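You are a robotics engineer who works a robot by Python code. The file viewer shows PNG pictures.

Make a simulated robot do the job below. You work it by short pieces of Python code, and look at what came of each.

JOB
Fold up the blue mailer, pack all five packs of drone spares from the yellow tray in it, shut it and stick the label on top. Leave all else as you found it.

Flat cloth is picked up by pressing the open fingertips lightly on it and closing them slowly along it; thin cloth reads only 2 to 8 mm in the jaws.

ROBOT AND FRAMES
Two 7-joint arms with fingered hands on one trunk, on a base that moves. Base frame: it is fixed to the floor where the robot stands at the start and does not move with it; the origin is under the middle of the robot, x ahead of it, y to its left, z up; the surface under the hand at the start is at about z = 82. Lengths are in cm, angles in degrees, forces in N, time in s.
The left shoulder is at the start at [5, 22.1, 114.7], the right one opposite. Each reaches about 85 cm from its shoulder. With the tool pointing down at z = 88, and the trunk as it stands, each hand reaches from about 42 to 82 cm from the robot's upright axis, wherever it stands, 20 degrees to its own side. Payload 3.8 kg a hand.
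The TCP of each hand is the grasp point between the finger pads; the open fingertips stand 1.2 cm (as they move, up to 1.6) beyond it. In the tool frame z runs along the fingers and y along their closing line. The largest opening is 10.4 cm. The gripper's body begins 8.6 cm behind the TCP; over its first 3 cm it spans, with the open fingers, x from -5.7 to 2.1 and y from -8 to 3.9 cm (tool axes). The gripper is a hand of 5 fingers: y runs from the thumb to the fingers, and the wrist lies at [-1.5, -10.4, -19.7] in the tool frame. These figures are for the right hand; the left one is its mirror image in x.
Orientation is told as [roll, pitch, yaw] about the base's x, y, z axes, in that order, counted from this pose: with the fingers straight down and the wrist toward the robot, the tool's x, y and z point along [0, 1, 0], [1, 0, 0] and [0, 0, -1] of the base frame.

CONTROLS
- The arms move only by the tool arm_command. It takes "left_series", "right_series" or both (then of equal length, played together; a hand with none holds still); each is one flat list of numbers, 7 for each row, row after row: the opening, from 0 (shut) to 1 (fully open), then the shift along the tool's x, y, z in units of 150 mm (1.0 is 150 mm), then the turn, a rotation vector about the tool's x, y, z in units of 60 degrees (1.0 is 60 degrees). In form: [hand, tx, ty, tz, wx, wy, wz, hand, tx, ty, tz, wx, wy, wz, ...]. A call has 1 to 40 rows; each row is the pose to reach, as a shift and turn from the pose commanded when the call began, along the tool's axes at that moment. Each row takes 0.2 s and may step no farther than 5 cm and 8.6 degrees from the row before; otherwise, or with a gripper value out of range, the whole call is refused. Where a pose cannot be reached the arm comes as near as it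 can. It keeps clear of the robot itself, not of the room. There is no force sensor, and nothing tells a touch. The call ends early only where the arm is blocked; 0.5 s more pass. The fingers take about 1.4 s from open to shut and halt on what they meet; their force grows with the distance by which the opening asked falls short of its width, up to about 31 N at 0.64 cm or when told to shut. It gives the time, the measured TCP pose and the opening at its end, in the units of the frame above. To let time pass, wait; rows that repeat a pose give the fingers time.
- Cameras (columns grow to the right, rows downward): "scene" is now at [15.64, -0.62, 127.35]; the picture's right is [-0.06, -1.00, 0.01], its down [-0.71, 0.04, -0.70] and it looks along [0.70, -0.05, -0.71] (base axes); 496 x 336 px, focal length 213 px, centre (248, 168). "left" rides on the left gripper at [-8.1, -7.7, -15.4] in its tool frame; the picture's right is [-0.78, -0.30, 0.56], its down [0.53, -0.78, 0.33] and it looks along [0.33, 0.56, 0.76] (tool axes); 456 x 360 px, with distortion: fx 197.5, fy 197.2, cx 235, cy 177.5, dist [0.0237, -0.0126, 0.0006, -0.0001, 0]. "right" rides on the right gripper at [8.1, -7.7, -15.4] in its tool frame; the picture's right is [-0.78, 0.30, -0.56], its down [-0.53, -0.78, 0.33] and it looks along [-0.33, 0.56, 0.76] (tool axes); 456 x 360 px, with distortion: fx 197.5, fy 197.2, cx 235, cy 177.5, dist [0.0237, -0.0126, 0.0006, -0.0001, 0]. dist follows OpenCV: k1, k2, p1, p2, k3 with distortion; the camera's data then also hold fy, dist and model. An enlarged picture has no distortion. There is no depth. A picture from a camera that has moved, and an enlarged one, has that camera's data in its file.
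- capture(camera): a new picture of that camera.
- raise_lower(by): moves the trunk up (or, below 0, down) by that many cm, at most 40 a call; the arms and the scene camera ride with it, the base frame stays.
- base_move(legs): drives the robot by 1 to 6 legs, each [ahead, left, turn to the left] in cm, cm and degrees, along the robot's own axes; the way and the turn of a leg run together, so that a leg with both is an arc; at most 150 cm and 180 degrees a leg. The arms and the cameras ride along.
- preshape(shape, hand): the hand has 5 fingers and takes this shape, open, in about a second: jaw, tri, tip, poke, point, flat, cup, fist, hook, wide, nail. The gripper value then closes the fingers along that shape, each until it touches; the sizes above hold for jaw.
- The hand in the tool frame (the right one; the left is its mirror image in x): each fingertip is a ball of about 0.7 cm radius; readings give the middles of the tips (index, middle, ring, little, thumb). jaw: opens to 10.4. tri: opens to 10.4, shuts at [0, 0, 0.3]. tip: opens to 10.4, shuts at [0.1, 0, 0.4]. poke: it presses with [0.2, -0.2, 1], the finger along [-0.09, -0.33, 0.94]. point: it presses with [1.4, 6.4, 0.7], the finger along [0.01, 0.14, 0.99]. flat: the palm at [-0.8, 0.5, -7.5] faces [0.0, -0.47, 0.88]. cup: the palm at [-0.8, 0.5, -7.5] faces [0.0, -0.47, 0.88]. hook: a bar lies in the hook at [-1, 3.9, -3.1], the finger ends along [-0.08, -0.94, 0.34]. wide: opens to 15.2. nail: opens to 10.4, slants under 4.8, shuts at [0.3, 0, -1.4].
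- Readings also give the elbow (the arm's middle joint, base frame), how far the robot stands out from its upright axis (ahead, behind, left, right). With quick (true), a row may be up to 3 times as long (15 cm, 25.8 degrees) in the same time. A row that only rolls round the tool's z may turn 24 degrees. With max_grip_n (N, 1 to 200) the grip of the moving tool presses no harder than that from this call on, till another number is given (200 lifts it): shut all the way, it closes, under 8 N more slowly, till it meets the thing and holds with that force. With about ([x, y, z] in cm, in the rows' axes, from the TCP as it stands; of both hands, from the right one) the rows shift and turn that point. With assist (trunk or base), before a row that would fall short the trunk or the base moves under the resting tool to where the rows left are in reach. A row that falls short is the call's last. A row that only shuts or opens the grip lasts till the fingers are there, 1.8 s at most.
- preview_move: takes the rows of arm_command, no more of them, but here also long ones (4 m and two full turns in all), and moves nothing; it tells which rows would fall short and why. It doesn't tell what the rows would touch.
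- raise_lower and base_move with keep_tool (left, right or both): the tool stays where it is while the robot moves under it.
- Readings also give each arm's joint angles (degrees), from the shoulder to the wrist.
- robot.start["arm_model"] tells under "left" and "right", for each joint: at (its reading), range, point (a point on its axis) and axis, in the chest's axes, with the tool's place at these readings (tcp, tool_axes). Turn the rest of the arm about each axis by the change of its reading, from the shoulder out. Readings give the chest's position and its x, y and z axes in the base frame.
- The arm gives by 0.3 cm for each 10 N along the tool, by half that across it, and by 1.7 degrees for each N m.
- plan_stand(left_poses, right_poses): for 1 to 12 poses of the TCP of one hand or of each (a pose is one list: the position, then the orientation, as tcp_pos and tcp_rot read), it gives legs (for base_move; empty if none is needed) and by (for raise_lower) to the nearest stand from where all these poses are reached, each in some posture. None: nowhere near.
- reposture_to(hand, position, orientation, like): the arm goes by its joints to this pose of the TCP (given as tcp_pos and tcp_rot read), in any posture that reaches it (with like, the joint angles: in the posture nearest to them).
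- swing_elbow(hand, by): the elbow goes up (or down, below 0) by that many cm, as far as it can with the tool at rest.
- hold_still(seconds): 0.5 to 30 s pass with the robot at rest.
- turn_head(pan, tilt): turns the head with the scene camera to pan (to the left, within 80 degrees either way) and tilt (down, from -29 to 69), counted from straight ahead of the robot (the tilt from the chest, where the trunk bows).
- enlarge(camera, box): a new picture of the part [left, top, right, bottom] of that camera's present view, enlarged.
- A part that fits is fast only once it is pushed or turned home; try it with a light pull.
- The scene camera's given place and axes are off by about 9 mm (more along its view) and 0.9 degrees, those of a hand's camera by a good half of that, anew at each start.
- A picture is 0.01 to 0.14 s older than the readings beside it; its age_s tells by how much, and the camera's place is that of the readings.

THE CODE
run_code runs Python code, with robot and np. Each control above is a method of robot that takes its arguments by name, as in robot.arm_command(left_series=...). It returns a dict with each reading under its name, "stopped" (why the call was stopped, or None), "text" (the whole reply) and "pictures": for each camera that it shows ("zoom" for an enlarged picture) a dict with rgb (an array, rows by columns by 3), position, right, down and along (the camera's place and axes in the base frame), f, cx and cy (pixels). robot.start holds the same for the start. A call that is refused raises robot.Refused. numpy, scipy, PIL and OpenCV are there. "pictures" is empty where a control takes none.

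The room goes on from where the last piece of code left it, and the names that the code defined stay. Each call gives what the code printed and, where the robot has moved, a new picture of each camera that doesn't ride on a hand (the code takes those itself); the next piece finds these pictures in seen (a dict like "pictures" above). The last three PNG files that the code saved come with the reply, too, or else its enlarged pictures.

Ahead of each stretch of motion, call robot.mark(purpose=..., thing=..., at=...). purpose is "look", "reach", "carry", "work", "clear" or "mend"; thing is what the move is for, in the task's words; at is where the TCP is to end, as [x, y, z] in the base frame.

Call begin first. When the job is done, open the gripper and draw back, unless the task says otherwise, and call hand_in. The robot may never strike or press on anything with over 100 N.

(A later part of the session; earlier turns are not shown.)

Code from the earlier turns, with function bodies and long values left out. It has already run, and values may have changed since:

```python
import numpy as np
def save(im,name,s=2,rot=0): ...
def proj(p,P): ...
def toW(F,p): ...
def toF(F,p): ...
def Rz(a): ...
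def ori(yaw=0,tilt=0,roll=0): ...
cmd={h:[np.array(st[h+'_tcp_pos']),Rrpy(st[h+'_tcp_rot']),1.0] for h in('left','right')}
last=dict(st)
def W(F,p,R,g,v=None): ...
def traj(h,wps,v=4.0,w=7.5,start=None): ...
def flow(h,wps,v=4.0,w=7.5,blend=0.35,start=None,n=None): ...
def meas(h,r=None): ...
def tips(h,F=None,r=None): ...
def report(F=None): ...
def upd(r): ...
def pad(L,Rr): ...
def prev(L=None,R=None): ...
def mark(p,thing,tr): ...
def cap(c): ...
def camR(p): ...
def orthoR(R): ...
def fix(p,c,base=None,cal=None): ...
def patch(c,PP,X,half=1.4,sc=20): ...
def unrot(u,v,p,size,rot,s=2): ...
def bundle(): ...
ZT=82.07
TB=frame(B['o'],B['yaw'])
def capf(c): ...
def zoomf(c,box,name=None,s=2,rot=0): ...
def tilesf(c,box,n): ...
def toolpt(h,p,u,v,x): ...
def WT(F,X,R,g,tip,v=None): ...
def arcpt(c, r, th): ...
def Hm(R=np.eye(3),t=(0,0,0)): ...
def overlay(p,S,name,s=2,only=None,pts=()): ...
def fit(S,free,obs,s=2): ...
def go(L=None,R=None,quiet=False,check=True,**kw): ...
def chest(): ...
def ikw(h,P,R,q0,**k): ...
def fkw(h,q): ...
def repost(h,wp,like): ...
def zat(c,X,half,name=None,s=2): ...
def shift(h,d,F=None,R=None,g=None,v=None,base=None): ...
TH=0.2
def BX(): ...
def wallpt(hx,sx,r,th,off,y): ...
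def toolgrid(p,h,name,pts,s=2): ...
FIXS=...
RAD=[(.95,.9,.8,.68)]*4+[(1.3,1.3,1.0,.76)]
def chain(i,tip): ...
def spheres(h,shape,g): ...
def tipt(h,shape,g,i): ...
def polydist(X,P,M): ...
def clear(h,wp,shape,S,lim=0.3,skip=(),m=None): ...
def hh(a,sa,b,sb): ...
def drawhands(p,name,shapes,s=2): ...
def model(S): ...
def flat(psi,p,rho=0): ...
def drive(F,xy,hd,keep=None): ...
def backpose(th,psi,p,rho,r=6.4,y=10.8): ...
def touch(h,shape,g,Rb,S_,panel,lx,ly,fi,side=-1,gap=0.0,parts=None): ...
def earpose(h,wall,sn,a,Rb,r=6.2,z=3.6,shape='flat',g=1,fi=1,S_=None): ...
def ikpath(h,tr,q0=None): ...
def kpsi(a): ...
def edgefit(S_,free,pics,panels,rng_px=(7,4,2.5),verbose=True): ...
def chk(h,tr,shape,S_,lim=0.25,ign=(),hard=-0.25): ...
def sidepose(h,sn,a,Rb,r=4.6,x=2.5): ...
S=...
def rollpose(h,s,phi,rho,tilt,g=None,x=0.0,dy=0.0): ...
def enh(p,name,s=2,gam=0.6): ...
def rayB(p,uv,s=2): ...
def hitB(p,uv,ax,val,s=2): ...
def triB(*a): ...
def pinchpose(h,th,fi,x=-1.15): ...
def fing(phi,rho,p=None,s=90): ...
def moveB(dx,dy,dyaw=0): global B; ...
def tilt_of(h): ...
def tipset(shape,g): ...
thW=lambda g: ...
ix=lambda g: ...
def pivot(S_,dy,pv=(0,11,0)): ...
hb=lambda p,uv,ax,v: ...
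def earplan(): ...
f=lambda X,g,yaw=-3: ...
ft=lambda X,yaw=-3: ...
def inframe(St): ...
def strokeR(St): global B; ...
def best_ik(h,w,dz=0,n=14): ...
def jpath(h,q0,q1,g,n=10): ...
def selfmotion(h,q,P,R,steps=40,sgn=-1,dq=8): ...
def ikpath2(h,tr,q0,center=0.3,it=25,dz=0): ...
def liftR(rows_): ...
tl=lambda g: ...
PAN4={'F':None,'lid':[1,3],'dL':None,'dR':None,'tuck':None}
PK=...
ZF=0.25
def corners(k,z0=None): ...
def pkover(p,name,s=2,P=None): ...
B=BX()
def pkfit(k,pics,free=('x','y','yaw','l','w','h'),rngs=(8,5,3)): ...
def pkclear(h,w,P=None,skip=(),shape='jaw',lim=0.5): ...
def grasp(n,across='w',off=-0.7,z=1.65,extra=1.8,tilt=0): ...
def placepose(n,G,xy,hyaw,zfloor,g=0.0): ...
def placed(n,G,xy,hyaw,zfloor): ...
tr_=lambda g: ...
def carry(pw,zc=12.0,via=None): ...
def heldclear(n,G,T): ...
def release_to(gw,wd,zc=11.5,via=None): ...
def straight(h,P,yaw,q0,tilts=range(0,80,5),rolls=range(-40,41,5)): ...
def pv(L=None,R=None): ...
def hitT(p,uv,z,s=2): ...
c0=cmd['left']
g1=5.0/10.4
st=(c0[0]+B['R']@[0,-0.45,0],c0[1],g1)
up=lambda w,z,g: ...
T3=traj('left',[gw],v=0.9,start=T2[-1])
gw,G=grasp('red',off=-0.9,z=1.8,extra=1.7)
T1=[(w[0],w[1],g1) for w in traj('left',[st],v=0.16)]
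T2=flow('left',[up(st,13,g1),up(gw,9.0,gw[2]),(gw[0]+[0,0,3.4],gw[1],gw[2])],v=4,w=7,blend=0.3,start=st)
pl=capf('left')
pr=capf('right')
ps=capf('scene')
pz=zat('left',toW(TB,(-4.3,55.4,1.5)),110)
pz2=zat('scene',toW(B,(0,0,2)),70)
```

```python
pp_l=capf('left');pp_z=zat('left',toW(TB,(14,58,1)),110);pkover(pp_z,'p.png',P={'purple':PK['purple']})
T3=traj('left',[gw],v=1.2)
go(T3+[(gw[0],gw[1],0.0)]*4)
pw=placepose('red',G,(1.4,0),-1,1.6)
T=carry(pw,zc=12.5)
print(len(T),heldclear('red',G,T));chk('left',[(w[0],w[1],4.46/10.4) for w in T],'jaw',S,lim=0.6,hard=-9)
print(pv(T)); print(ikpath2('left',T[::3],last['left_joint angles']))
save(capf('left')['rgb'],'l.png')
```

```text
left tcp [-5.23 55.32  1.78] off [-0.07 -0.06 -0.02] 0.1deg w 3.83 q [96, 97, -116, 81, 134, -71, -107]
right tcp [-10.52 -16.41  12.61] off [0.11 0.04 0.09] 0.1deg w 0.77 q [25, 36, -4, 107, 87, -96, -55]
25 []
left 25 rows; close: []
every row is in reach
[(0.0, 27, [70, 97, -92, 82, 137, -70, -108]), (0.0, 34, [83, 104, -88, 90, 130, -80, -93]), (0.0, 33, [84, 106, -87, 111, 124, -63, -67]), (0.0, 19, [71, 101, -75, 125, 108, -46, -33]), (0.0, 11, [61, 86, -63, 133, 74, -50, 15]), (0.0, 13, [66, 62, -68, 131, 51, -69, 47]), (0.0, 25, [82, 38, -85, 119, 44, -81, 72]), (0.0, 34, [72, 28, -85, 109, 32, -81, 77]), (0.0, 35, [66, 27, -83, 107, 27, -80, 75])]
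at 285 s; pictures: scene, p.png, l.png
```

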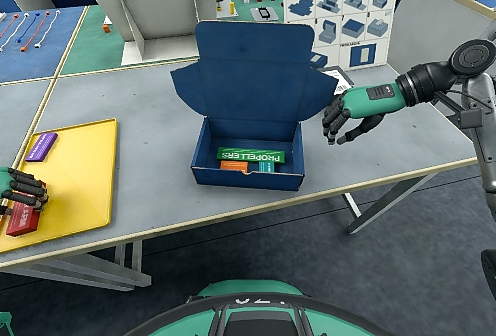

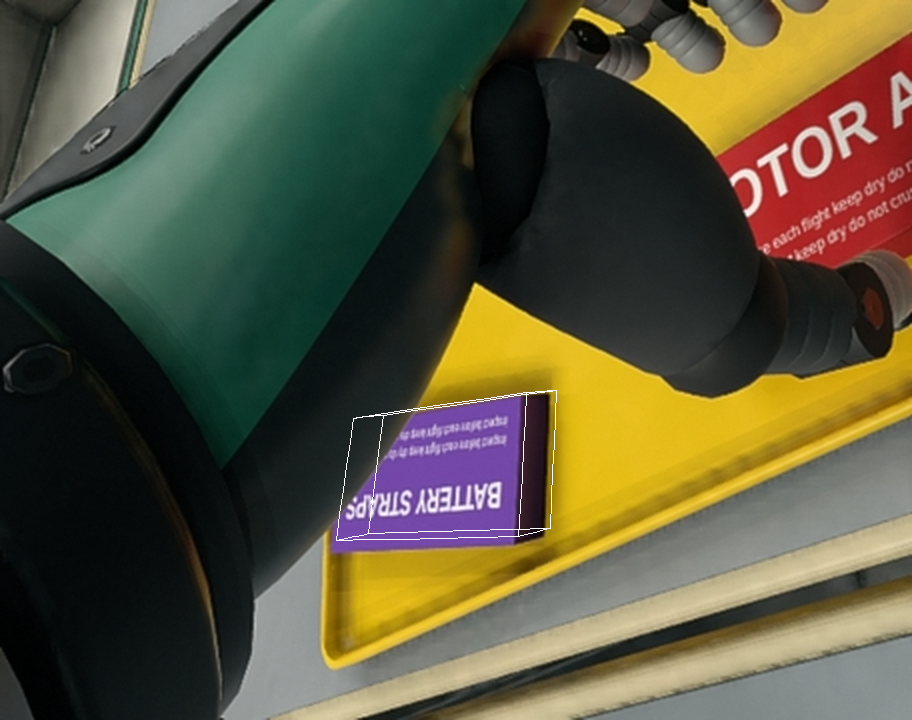

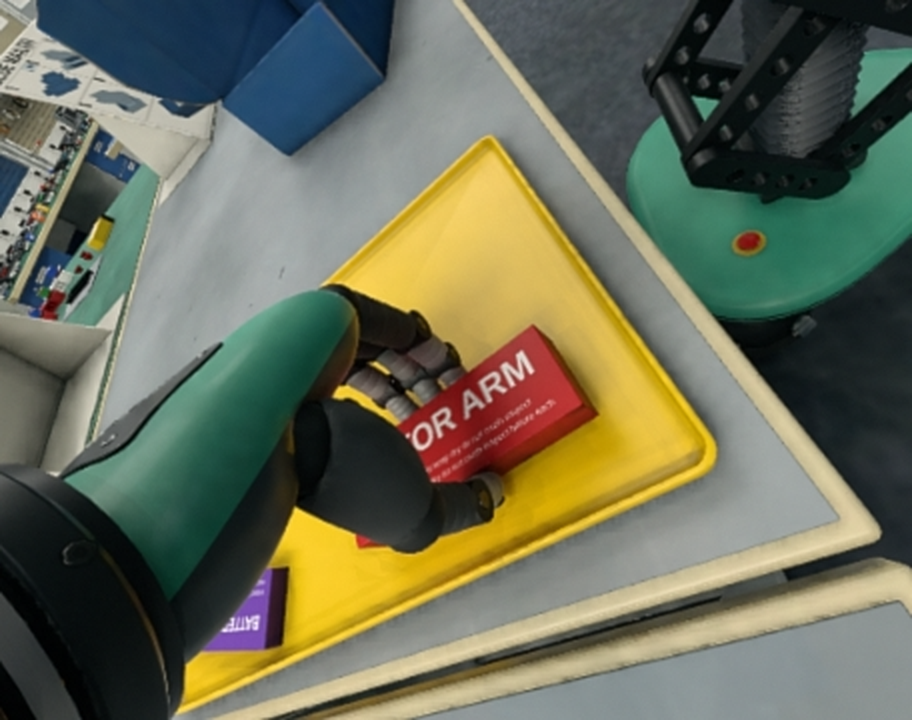

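```python
pz=zat('left',toW(TB,(-4.3,55.4,1.5)),90);pz2=zat('scene',toW(TB,(-4.3,55.4,1.5)),50)
k2=pkfit(PK['red'],[pz,pz2],free=('x','y','yaw'),rngs=(14,8,4));print(k2)
pkover(pz,'l.png',P={'red':k2});pkover(pz2,'s.png',P={'red':k2})
print(tips('left',TB).round(2))
```

```text
{'x': -4.43, 'y': 55.66, 'yaw': 6.1, 'l': 13.01, 'w': 4.46, 'h': 2.43}
[[-5.72 52.73  1.38]
 [-3.99 52.79  1.33]
 [-2.47 52.98  1.76]
 [-0.8  53.18  3.06]
 [-5.44 58.18  1.48]]
at 285 s; pictures: l.png, s.png
```

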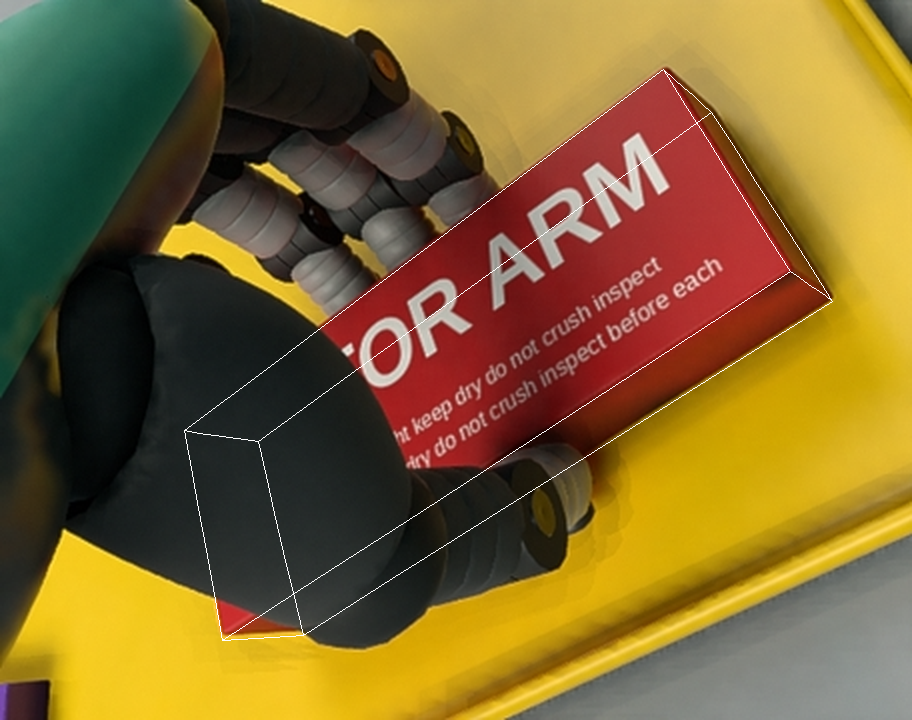

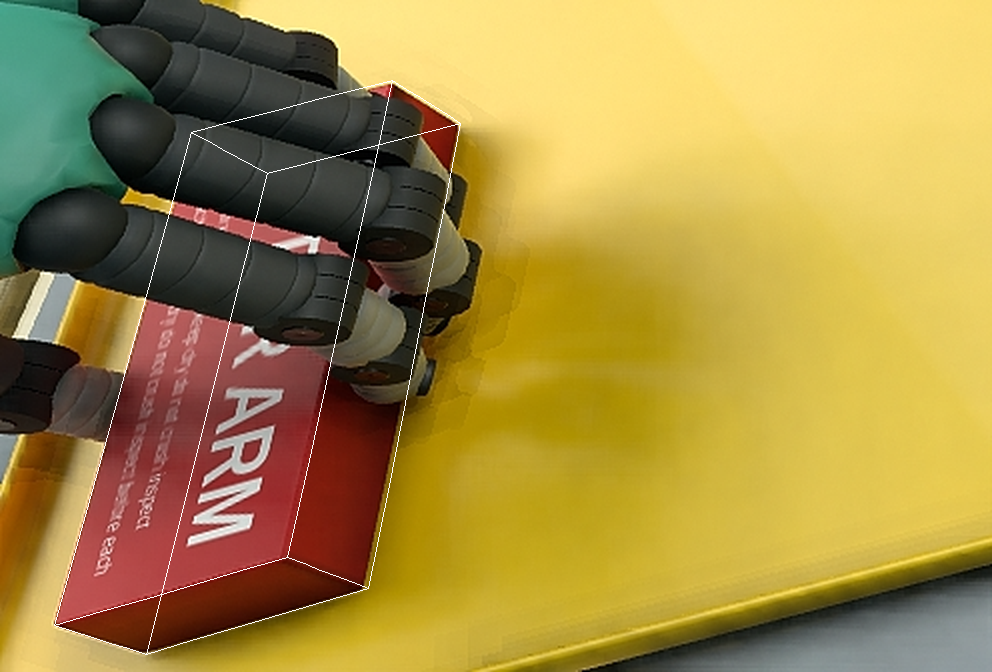

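```python
PK['red']=k2
pw=placepose('red',G,(1.5,0),-4,1.6)
T=carry(pw,zc=12.5)
print(heldclear('red',G,T));chk('left',[(w[0],w[1],4.0/10.4) for w in T],'jaw',S,lim=0.6,hard=0.1)
mark('carry','red pack',T);go(T)
PK['red']=placed('red',G,(1.2,0),-4,1.6)
pz=zat('left',toW(B,(1,0,3)),120);pz2=zat('scene',toW(B,(0,0,3)),70)
pkover(pz,'l.png',P={k:PK[k] for k in('red','green')});pkover(pz2,'s.png',P={k:PK[k] for k in('red','green')})
report(B)
```

```text
[]
left 25 rows; close: []
left tcp [-2.23 -0.09  3.23] off [0.07 0.05 0.13] 0.2deg w 3.75 q [86, 28, -102, 108, 38, -70, 85]
right tcp [-10.52 -16.42  12.62] off [0.11 0.03 0.1 ] 0.1deg w 0.77 q [25, 36, -4, 107, 87, -96, -55]
left tcp [ 1.49 -0.83  3.23] off [0.05 0.07 0.13] 0.2deg w 3.75 q [86, 28, -102, 108, 38, -70, 85]
right tcp [ -1.4  -18.91  12.62] off [0.1  0.06 0.1 ] 0.1deg w 0.77 q [25, 36, -4, 107, 87, -96, -55]
at 290 s; pictures: scene, l.png, s.png
```

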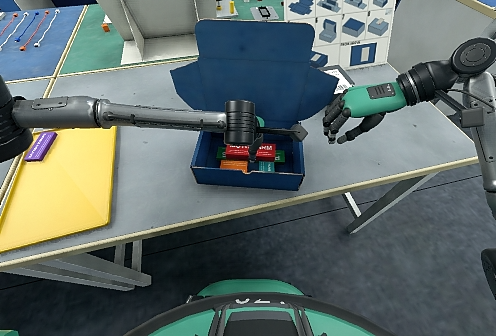

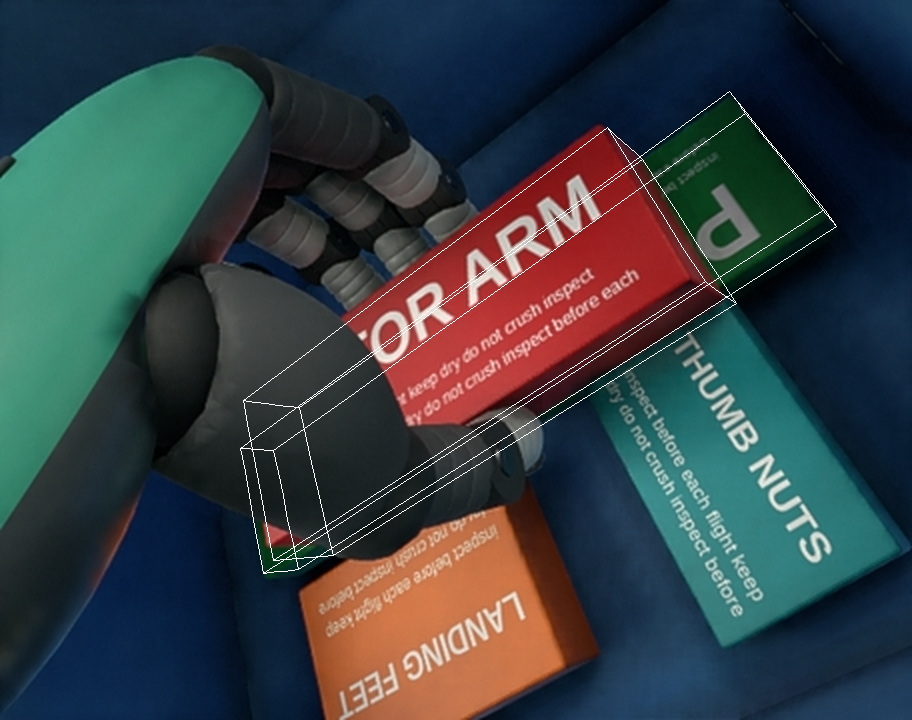

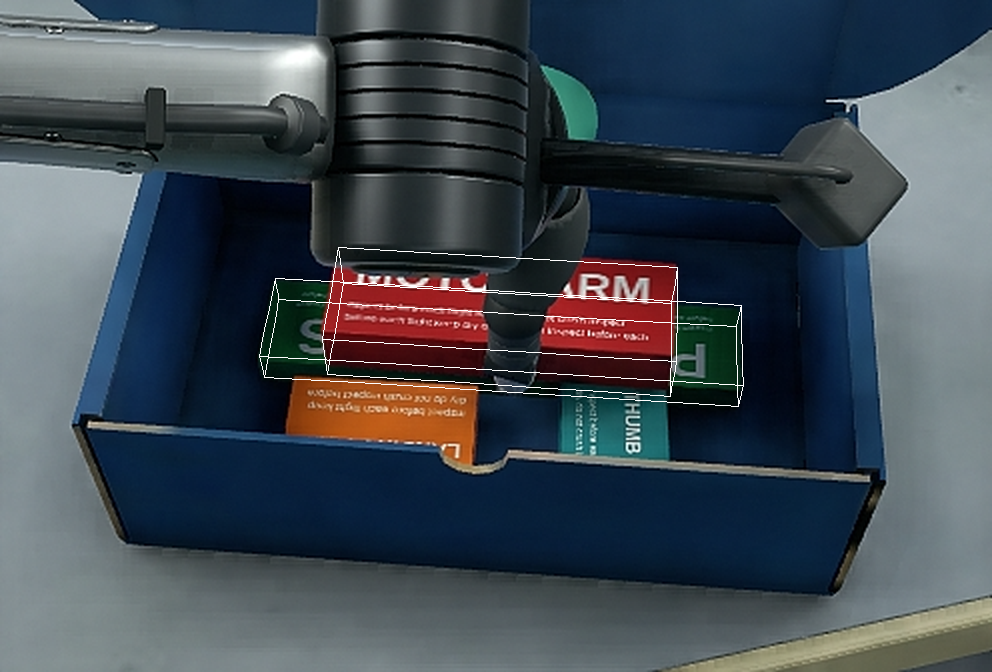

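```python
pz3=zat('scene',toW(TB,(15,58,1)),42)
k3=pkfit(PK['purple'],[pp_z,pz3],free=('x','y','yaw','w','h','l'),rngs=(14,8,4));print(k3)
pkover(pp_z,'l.png',P={'p':k3});pkover(pz3,'s.png',P={'p':k3})
for uv in[(330,665),(500,588),(700,500),(900,410),(325,560)]:print(hitT(pp_z,uv,0.95).round(2))
for uv in[(365,625),(450,585),(560,535),(700,475),(900,385)]:print('floor edge',hitT(pp_z,uv,0.25).round(2))
print(toF(TB,chest()[0]))
for yaw,tilt in[(-101.5,0),(-101.5,15),(-101.5,-15),(78.5,0),(78.5,20),(78.5,35),(-11.5,0),(-11.5,20),(-11.5,35)]:
    w=W(TB,(15,57.8,1.6),ori(yaw,tilt),0.5);print(yaw,tilt,best_ik('left',w,0,10),best_ik('left',w,-10,10)[:1])
```

```text
{'x': 15.29, 'y': 58.11, 'yaw': -10.54, 'l': 9.96, 'w': 3.93, 'h': 1.44}
[21.48 62.21  0.95]
[12.42 61.77  0.95]
[ 3.97 61.42  0.95]
[-2.79 61.1   0.95]
[22.14 59.06  0.95]
floor edge [20.68 61.41  0.25]
floor edge [15.89 61.17  0.25]
floor edge [10.42 60.95  0.25]
floor edge [ 4.46 60.79  0.25]
floor edge [-2.6  60.52  0.25]
[-48.38344067  11.69343034  37.1       ]
-101.5 0 [] []
-101.5 15 [] []
-101.5 -15 [] []
78.5 0 [(39, [83, 63, -98, 65, -125, 76, -75]), (33, [61, 62, -64, 65, 40, -82, 99]), (30, [49, 7, 43, 65, -52, -77, 49])] [(28, [95, 68, -98, 73, -124, 87, -80])]
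78.5 20 [(32, [37, 9, 26, 69, -57, -75, 66]), (25, [86, 58, -112, 69, -139, 84, -58]), (23, [36, 43, -24, 69, -9, -92, 92])] [(28, [44, 5, 30, 79, -62, -79, 52])]
78.5 35 [(33, [33, 10, 17, 65, -69, -74, 80]), (25, [36, 2, 30, 65, 98, 66, -102]), (19, [86, 50, -122, 65, -145, 90, -49])] [(31, [36, 8, 21, 79, -70, -77, 64])]
-11.5 0 [(64, [29, 72, -29, 66, 88, -43, -19]), (34, [49, 16, 59, 66, 3, -81, -59])] [(64, [51, 83, -49, 73, 95, -49, -14])]
-11.5 20 [(62, [41, 85, -67, 74, -9, 10, 98]), (56, [13, 33, 35, 74, 59, -55, -45]), (33, [8, 40, 28, 74, -113, 49, 139])] [(60, [5, 49, 30, 84, 68, -55, -27])]
-11.5 35 [(63, [20, 84, -53, 74, 63, 23, 26]), (54, [-12, 70, -3, 74, 12, 15, 59]), (49, [10, 26, 41, 74, 76, -48, -65])] [(57, [7, 34, 40, 87, 71, -51, -45])]
at 290 s; pictures: l.png, s.png
```

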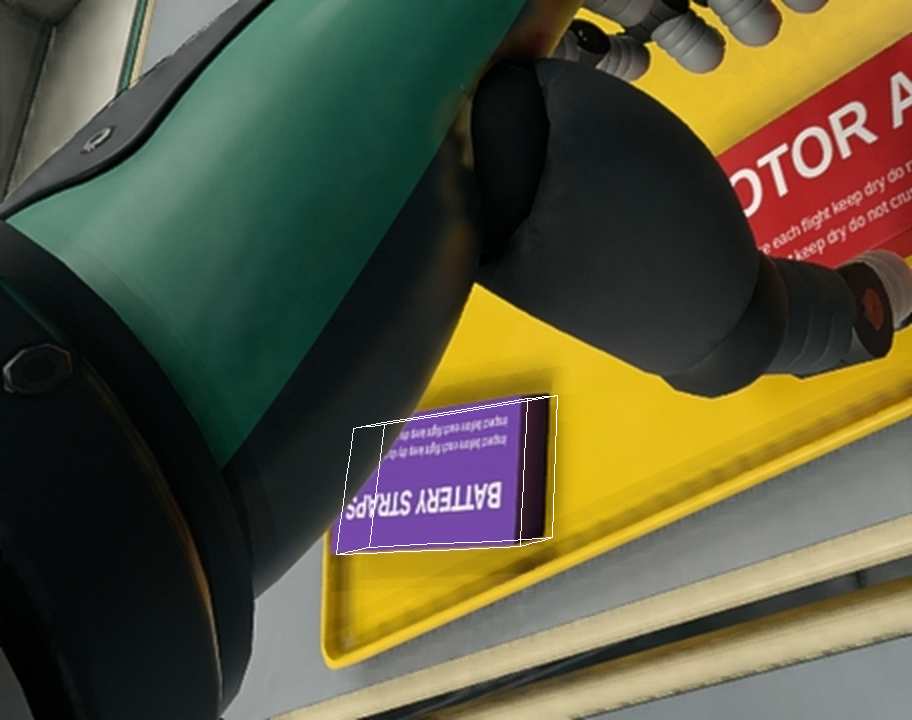

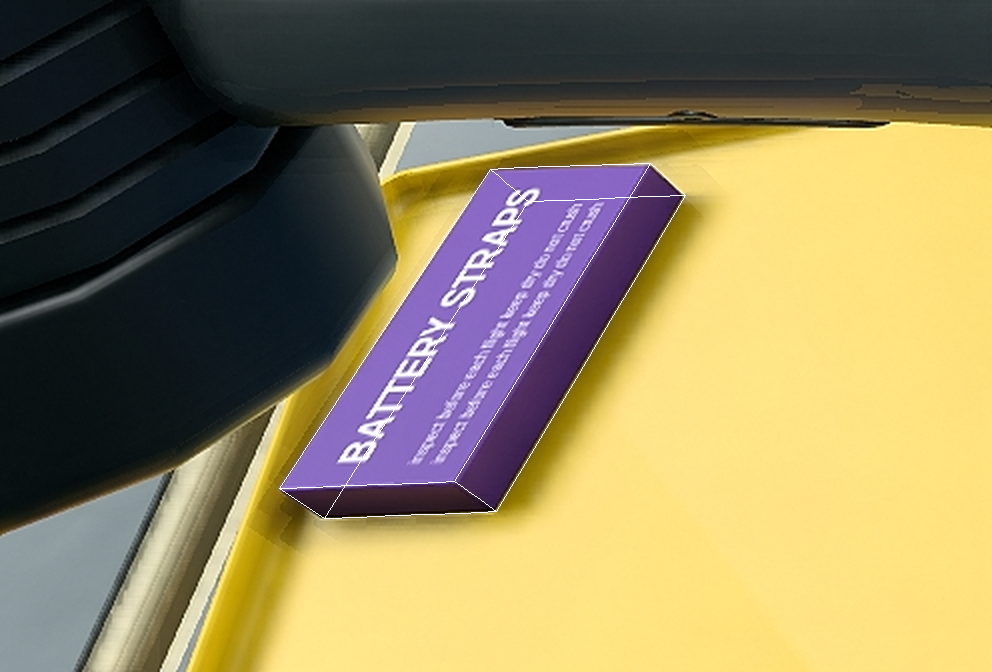

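```python
PK['purple']=k3
def pgrasp(k,z=1.48):
    yaw=k['yaw']+90
    c=np.array([k['x'],k['y'],z])+Rz(yaw)@[-0.3,-3.0,0]
    return W(TB,c,ori(yaw,0,5),(k['w']+1.2)/10.4)
gw=pgrasp(k3)
c0=cmd['left'];g1=5.3/10.4
st=(c0[0]+B['R']@[-0.25,0,0],c0[1],g1)
T1=[(w[0],w[1],g1) for w in traj('left',[st],v=0.09)]
T2=flow('left',[up(st,13,g1),W(B,(-2,22,13),ori(35),g1),up(gw,9.5,gw[2]),(gw[0]+[0,0,3.0],gw[1],gw[2])],v=4,w=7,blend=0.3,start=st)
chk('left',T1+T2,'jaw',S,lim=0.9,hard=-9)
print([ (i,pkclear('left',w,lim=0.1)) for i,w in enumerate(T1+T2) if pkclear('left',w,lim=0.1)])
T3=traj('left',[gw],v=0.9,start=T2[-1])
print(len(T1+T2+T3),pv(T1+T2+T3));print(ikpath2('left',T2[::3],last['left_joint angles']))
print([toF(TB,gw[0]+gw[1]@tipt('left','jaw',gw[2],i)).round(2) for i in range(5)])
```

```text
left 24 rows; close: [(0, (0.6, 'middle1', 'K+')), (1, (0.6, 'middle1', 'K+')), (2, (0.7, 'middle1', 'K+')), (3, (0.7, 'middle1', 'lid+')), (4, (0.9, 'middle1', 'lid+'))]
[]
28 every row is in reach
[(0.0, 35, [70, 29, -85, 109, 31, -78, 74]), (0.0, 27, [88, 36, -89, 117, 46, -83, 82]), (0.0, 18, [89, 52, -90, 126, 46, -89, 92]), (0.0, 19, [85, 65, -86, 125, 46, -92, 96]), (0.0, 23, [82, 70, -83, 112, 47, -92, 96]), (0.0, 23, [82, 68, -82, 91, 49, -92, 96]), (0.0, 26, [82, 57, -81, 56, 48, -89, 91])]
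[array([19.34, 60.37,  1.08]), array([17.67, 60.68,  1.18]), array([16.11, 61.08,  1.72]), array([14.76, 61.28,  3.39]), array([17.55, 53.96,  1.23])]
at 290 s; pictures: scene
```

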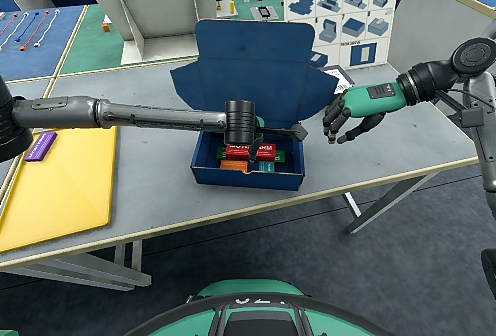

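```python
mark('clear','red pack',T2[:4]);go(T1+T2[:4],quiet=True)
mark('reach','purple pack',[gw]);go(T2[4:])
pz=zat('left',toW(TB,(17,58.5,1)),80);pz2=zat('scene',toW(B,(0,0,3)),70)
k4=pkfit(k3,[pz],free=('x','y','yaw'),rngs=(14,8,4));print(k4)
pkover(pz,'l.png',P={'p':k4});pkover(pz2,'s.png',P={k:PK[k] for k in('red','green')})
```

```text
left tcp [18.19 57.4   4.5 ] off [0.   0.13 0.02] 0.3deg w 5.17 q [86, 53, -97, 49, 58, -81, 94]
right tcp [-10.64 -16.52  12.73] off [-0.   -0.07  0.21] 0.1deg w 0.77 q [25, 36, -4, 108, 88, -97, -54]
{'x': 15.21, 'y': 58.16, 'yaw': -10.97, 'l': 9.96, 'w': 3.93, 'h': 1.44}
at 297 s; pictures: scene, l.png, s.png
```

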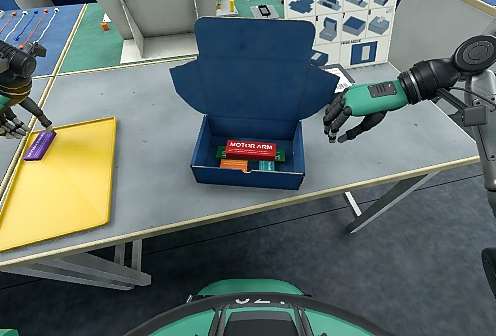

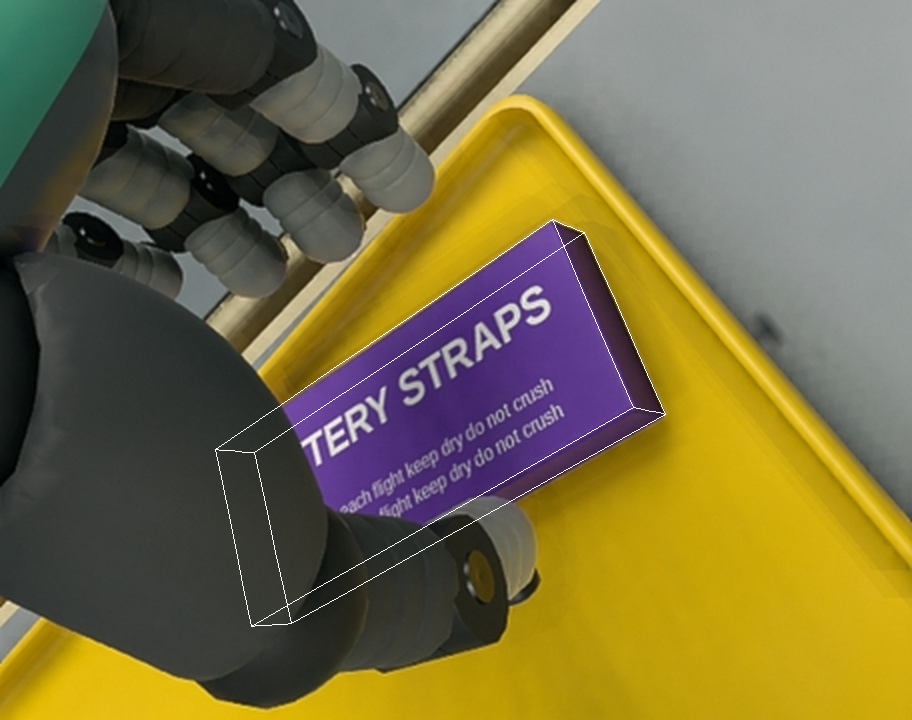

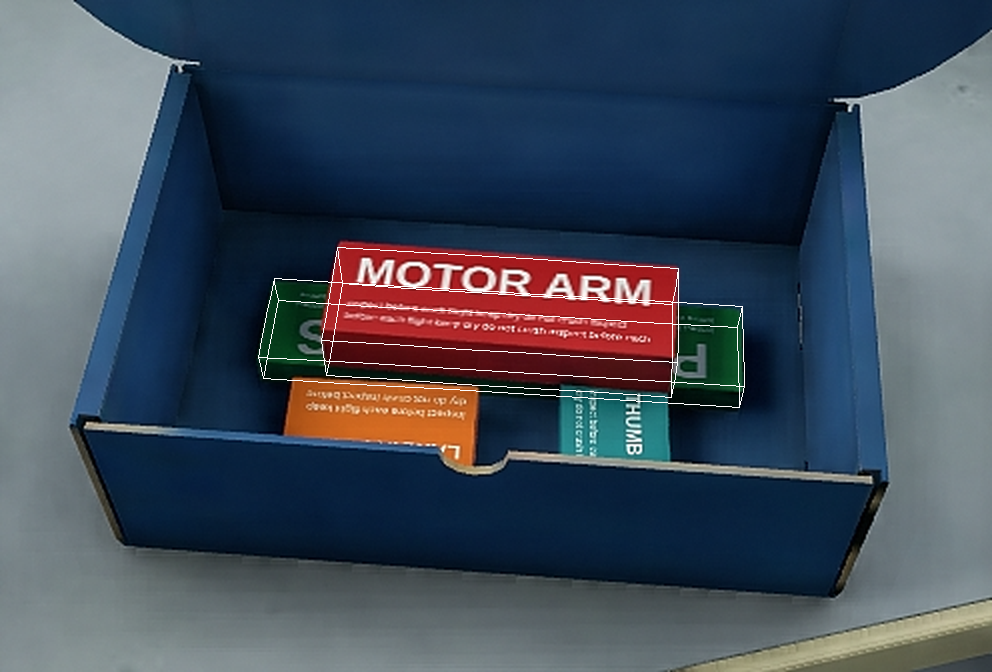

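```python
X=tips('left',TB);print(X.round(2))
k=k4;print(((X-[k['x'],k['y'],0])@Rz(k['yaw'])).round(2), k['w']/2)
print([proj(pz,toW(TB,x)).round(0)*2 for x in X])
for uv in[(505,112),(440,180),(380,238),(310,310),(275,355)]:print('rim',hitT(pz,uv,0.95).round(2))
print(clear('left',gw,'jaw',S))
```

```text
[[19.36 60.52  4.09]
 [17.6  60.79  4.17]
 [16.02 61.17  4.67]
 [14.71 61.59  6.09]
 [17.51 54.08  4.16]]
[[ 3.62  3.11  4.09]
 [ 1.84  3.03  4.17]
 [ 0.22  3.11  4.67]
 [-1.14  3.27  6.09]
 [ 3.04 -3.57  4.16]] 1.965
[array([396., 176.]), array([328., 228.]), array([252., 262.]), array([148., 278.]), array([488., 544.])]
rim [20.81 62.17  0.95]
rim [18.72 62.16  0.95]
rim [16.75 62.24  0.95]
rim [14.28 62.25  0.95]
rim [12.89 62.07  0.95]
[(0.1, 'indexT', 'tray')]
at 297 s; pictures: none, as the robot has not moved
```

```python
gw=(gw[0]+TB['R']@[0,-0.08,0],gw[1],gw[2])
T3=traj('left',[gw],v=1.1)
go(T3+[(gw[0],gw[1],0.0)]*4)
pz=zat('left',toW(TB,(17,58.5,1)),80)
k5=pkfit(k4,[pz],free=('x','y','yaw'),rngs=(20,10,4));print(k5)
pkover(pz,'l.png',P={'p':k5});print(tips('left',TB).round(2))
```

```text
left tcp [18.11 57.37  1.68] off [-0.07  0.19  0.2 ] 0.3deg w 3.52 q [83, 51, -97, 45, 58, -78, 96]
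right tcp [-10.67 -16.54  12.72] off [-0.04 -0.09  0.2 ] 0.1deg w 0.77 q [25, 36, -4, 108, 88, -97, -54]
{'x': 15.01, 'y': 58.09, 'yaw': -8.37, 'l': 9.96, 'w': 3.93, 'h': 1.44}
[[19.04 59.62  1.22]
 [17.45 59.85  1.38]
 [15.76 60.08  1.95]
 [14.45 59.9   3.19]
 [17.55 54.54  1.33]]
at 299 s; pictures: scene, l.png
```

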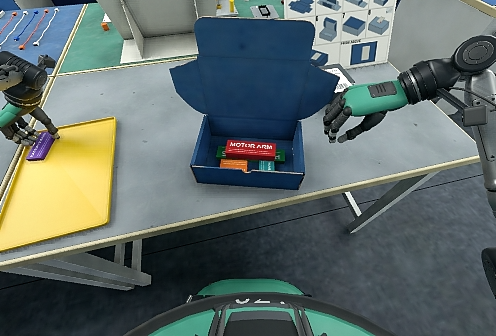

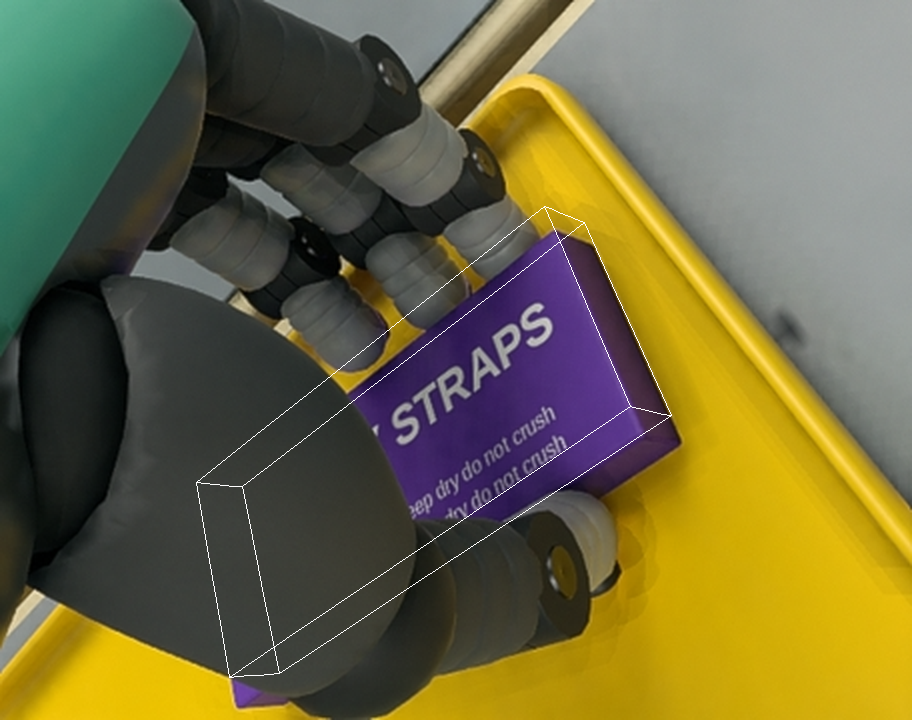

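```python
k5=pkfit({**k4,'y':57.7,'x':15.15,'yaw':-9.5},[pz],free=('x','y','yaw'),rngs=(8,4,3));print(k5)
P0,R0=meas('left')
# pack pose in the tool frame
pc=R0.T@(toW(TB,(k5['x'],k5['y'],ZF))-P0);pR=R0.T@TB['R']@Rz(k5['yaw'])
def heldk(w):
    c=toF(TB,w[0]+w[1]@pc);M=TB['R'].T@w[1]@pR;return {**k5,'x':c[0],'y':c[1],'yaw':np.degrees(np.arctan2(M[1,0],M[0,0])),'z0':c[2],'h':c[2]+k5['h']-ZF}
Rp=B['R']@Rz(-90)@pR.T
pw=(toW(B,(1.3,0,3.72))-Rp@pc,Rp,0.0);print(toF(B,pw[0]))
c0=cmd['left']
T=flow('left',[up(c0,10,0.0),W(B,(-2,24,13.5),ori(35,0,5),0.0),up(pw,13,0.0),(pw[0]+[0,0,1.0],pw[1],0.0)],v=3.2,w=7,blend=0.3)
T+=traj('left',[pw],v=0.55,start=T[-1])
chk('left',[(w[0],w[1],0.36) for w in T],'jaw',S,lim=0.9,hard=0.2)
m=model(S)
for i,w in enumerate(T):
    t,b=corners(heldk(w));X=np.concatenate([np.linspace(b[j],b[(j+1)%4],8) for j in range(4)])
    d=min((polydist(X,P,M)[0].min(),nm) for nm,(P,M) in m.items() if not nm.startswith(('slot','base')))
    if d[0]<2:print(i,d)
print(pv(T))
mark('carry','purple pack',T);go(T[:3])
pz=zat('left',cmd['left'][0],90);pkover(pz,'l.png',P={'p':heldk(meas('left'))})
pz2=zat('scene',cmd['left'][0],45);pkover(pz2,'s.png',P={'p':heldk(meas('left'))})
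```

```text
{'x': 14.93, 'y': 57.56, 'yaw': -7.93, 'l': 9.96, 'w': 3.93, 'h': 1.44}
[ 1.55419143 -3.17585768  5.15      ]
left 28 rows; close: [(25, (0.9, 'middle1', 'lid+')), (26, (0.9, 'middle1', 'lid+')), (27, (0.8, 'middle1', 'lid+'))]
every row is in reach
left tcp [17.89 57.03  8.46] off [-0.17  0.09 -0.07] 0.3deg w 3.29 q [89, 56, -96, 54, 56, -86, 94]
right tcp [-10.62 -16.52  12.69] off [ 0.01 -0.07  0.17] 0.1deg w 0.77 q [25, 36, -4, 107, 87, -96, -55]
at 300 s; pictures: scene, l.png, s.png
```

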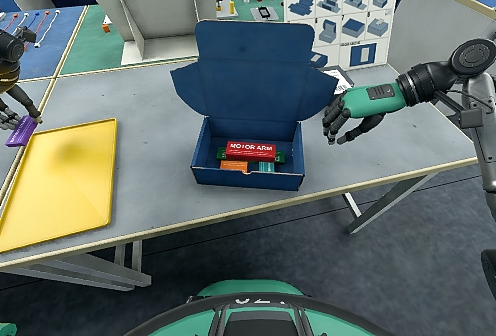

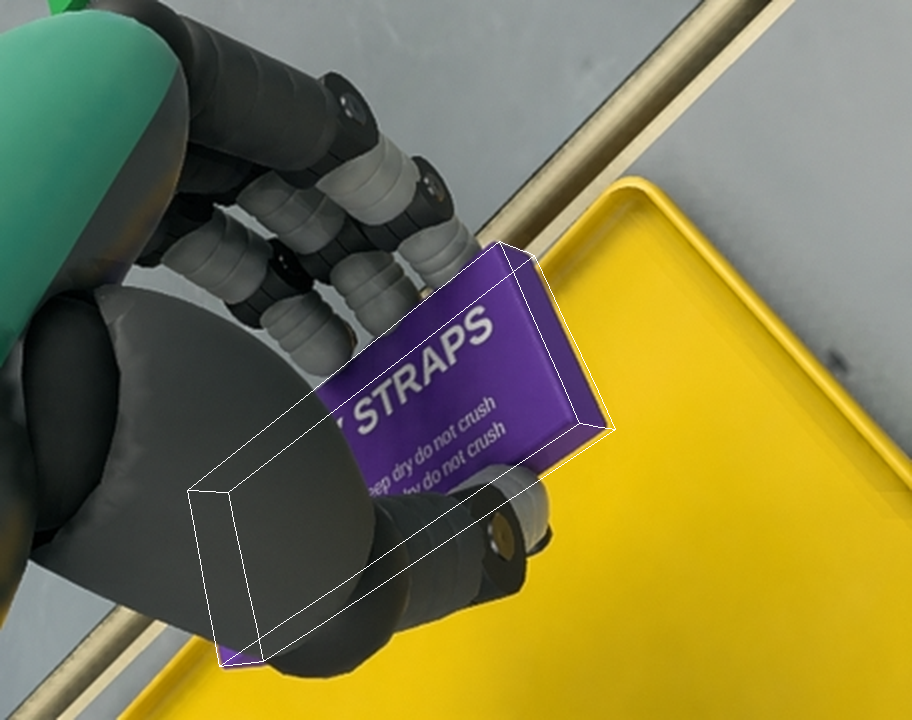

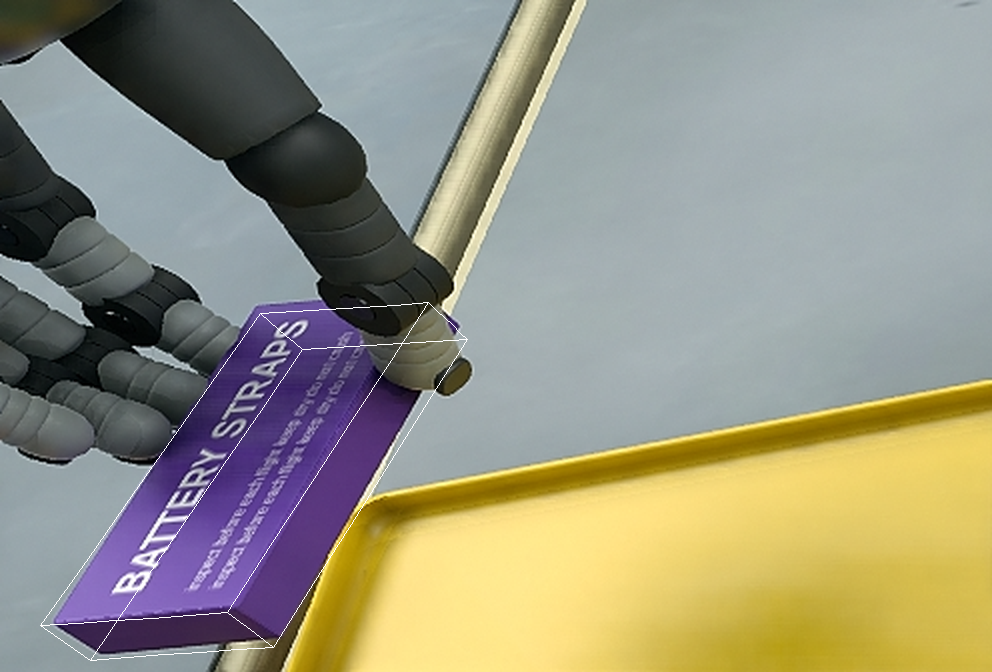

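```python
go(T[3:])
PK['purple']=heldk(meas('left'))
pz=zat('left',toW(B,(1,-1,4.5)),120);pz2=zat('scene',toW(B,(0,0,3)),70)
pkover(pz,'l.png',P={k:PK[k] for k in('red','purple')});pkover(pz2,'s.png',P={k:PK[k] for k in('red','purple')})
report(B)
```

```text
left tcp [-3.01 -2.27  5.16] off [-0.13  0.08  0.01] 0.4deg w 3.17 q [88, 20, -102, 105, 41, -78, 85]
right tcp [-10.65 -16.54  12.72] off [-0.02 -0.09  0.2 ] 0.1deg w 0.77 q [25, 36, -4, 107, 87, -96, -55]
left tcp [ 1.41 -3.13  5.16] off [-0.15  0.04  0.01] 0.4deg w 3.17 q [88, 20, -102, 105, 41, -78, 85]
right tcp [ -1.49 -19.07  12.72] off [ 0.01 -0.09  0.2 ] 0.1deg w 0.77 q [25, 36, -4, 107, 87, -96, -55]
at 306 s; pictures: scene, l.png, s.png
```

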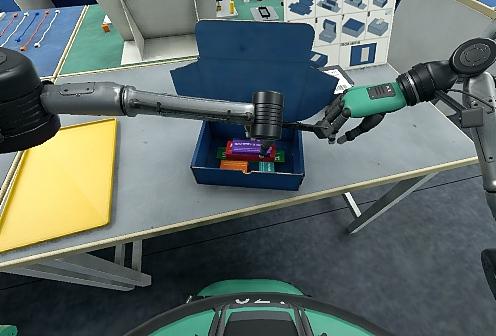

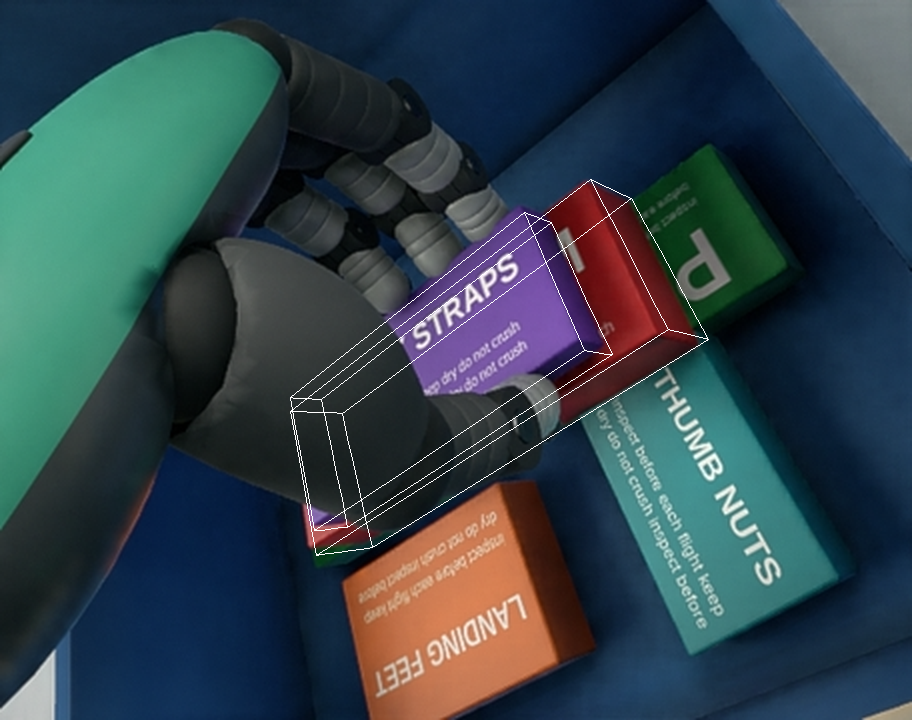

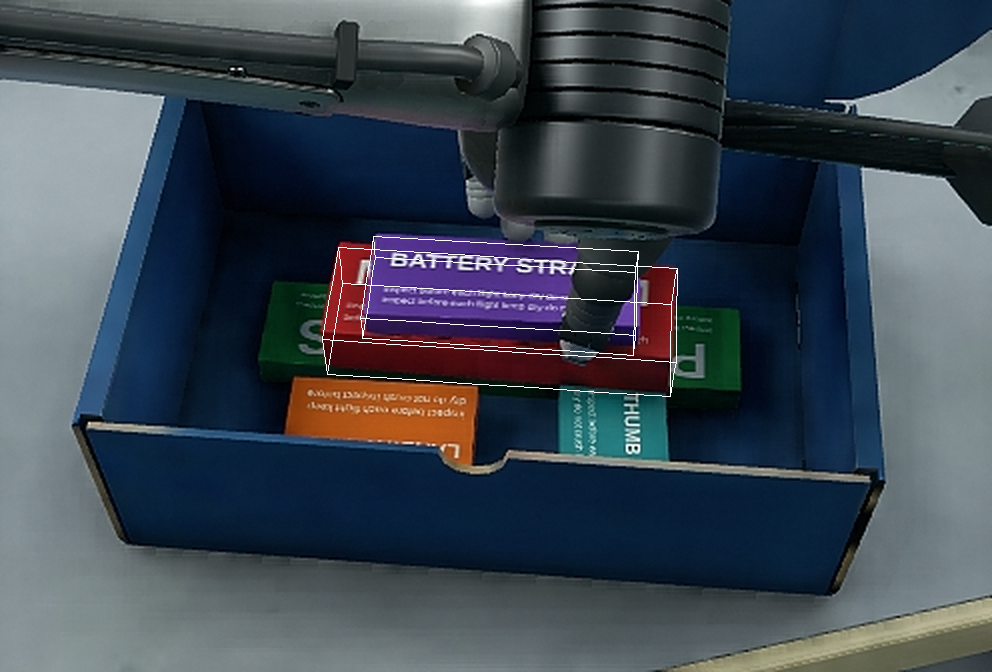

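```python
print(RAD,TH,FIXS)
for g in(0,0.5):
    print(g,[np.round(chain(i,t),1).tolist() for i,t in enumerate(tipset('jaw',g))])
pzs=zat('scene',toW(B,(6,0,18)),100);pr=capf('right')
S2=edgefit({**S,'dL':S.get('dL',0),'dR':S.get('dR',0)},['x','y','yaw','lid','tuck','dL','dR'],[pzs,pr,capf('left')],PAN4)
overlay(pzs,S2,'s.png',only=('F','lid','dL','dR','tuck'));overlay(pr,S2,'r.png',only=('F','lid','dL','dR','tuck'))
```

```text
[(0.95, 0.9, 0.8, 0.68), (0.95, 0.9, 0.8, 0.68), (0.95, 0.9, 0.8, 0.68), (0.95, 0.9, 0.8, 0.68), (1.3, 1.3, 1.0, 0.76)] 0.2 [('wrist', (-1.5, -10.4, -19.7), 5.0), ('flange', (-1.5, -8, -16.5), 3.3), ('flange', (-1.5, -6, -13.8), 3.1), ('cam', (8.8, -8.6, -16.6), 2.1), ('cam', (2.5, -8.5, -16.8), 1.0), ('cam', (4.5, -8.5, -16.8), 1.0), ('cam', (6.3, -8.5, -16.8), 1.0), ('palm', (0.5, -3.6, -11.6), 1.55), ('palm', (0.5, -1.4, -10.5), 1.55), ('palm', (0.5, 0.8, -9.4), 1.55), ('palm', (0.5, 2.2, -8.7), 1.55), ('palm', (-1.7, -3.6, -11.6), 1.55), ('palm', (-1.7, -1.4, -10.5), 1.55), ('palm', (-1.7, 0.8, -9.4), 1.55), ('palm', (-1.7, 2.2, -8.7), 1.55), ('palm', (-3.9, -3.6, -11.6), 1.55), ('palm', (-3.9, -1.4, -10.5), 1.55), ('palm', (-3.9, 0.8, -9.4), 1.55), ('palm', (-3.9, 2.2, -8.7), 1.55)]
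0 [[[1.0, 2.8, -7.8], [0.8, 2.7, -3.7], [0.7, 1.9, -1.4], [0.6, 0.7, 0.4]], [[-1.0, 3.0, -7.9], [-1.1, 3.7, -3.2], [-1.1, 2.5, -0.8], [-1.1, 0.7, 0.4]], [[-2.9, 2.6, -8.1], [-2.8, 3.2, -3.8], [-2.7, 2.3, -1.5], [-2.7, 0.8, 0.0]], [[-4.6, 2.0, -8.6], [-4.4, 1.5, -5.2], [-4.3, 1.3, -3.1], [-4.2, 1.0, -1.2]], [[0.3, -2.4, -9.4], [0.2, -3.0, -4.7], [0.1, -2.2, -1.8], [-0.0, -0.8, 0.3]]]
0.5 [[[1.0, 2.8, -7.8], [0.8, 4.4, -4.0], [0.7, 4.2, -1.6], [0.6, 3.3, 0.4]], [[-1.0, 3.0, -7.9], [-1.1, 5.3, -3.8], [-1.1, 4.8, -1.2], [-1.1, 3.3, 0.4]], [[-2.9, 2.6, -8.1], [-2.8, 4.6, -4.3], [-2.8, 4.5, -1.8], [-2.8, 3.4, -0.0]], [[-4.6, 2.0, -8.6], [-4.4, 3.5, -5.6], [-4.3, 3.7, -3.5], [-4.3, 3.3, -1.6]], [[0.3, -2.4, -9.4], [0.2, -4.4, -5.2], [0.1, -4.4, -2.1], [0.0, -3.4, 0.2]]]
{'x': -3.03, 'y': 1.29, 'yaw': -18.11, 'lid': 0.86, 'tuck': -5.35, 'dL': 1.7, 'dR': 1.89} n 209 med 0.094
at 306 s; pictures: s.png, r.png
```

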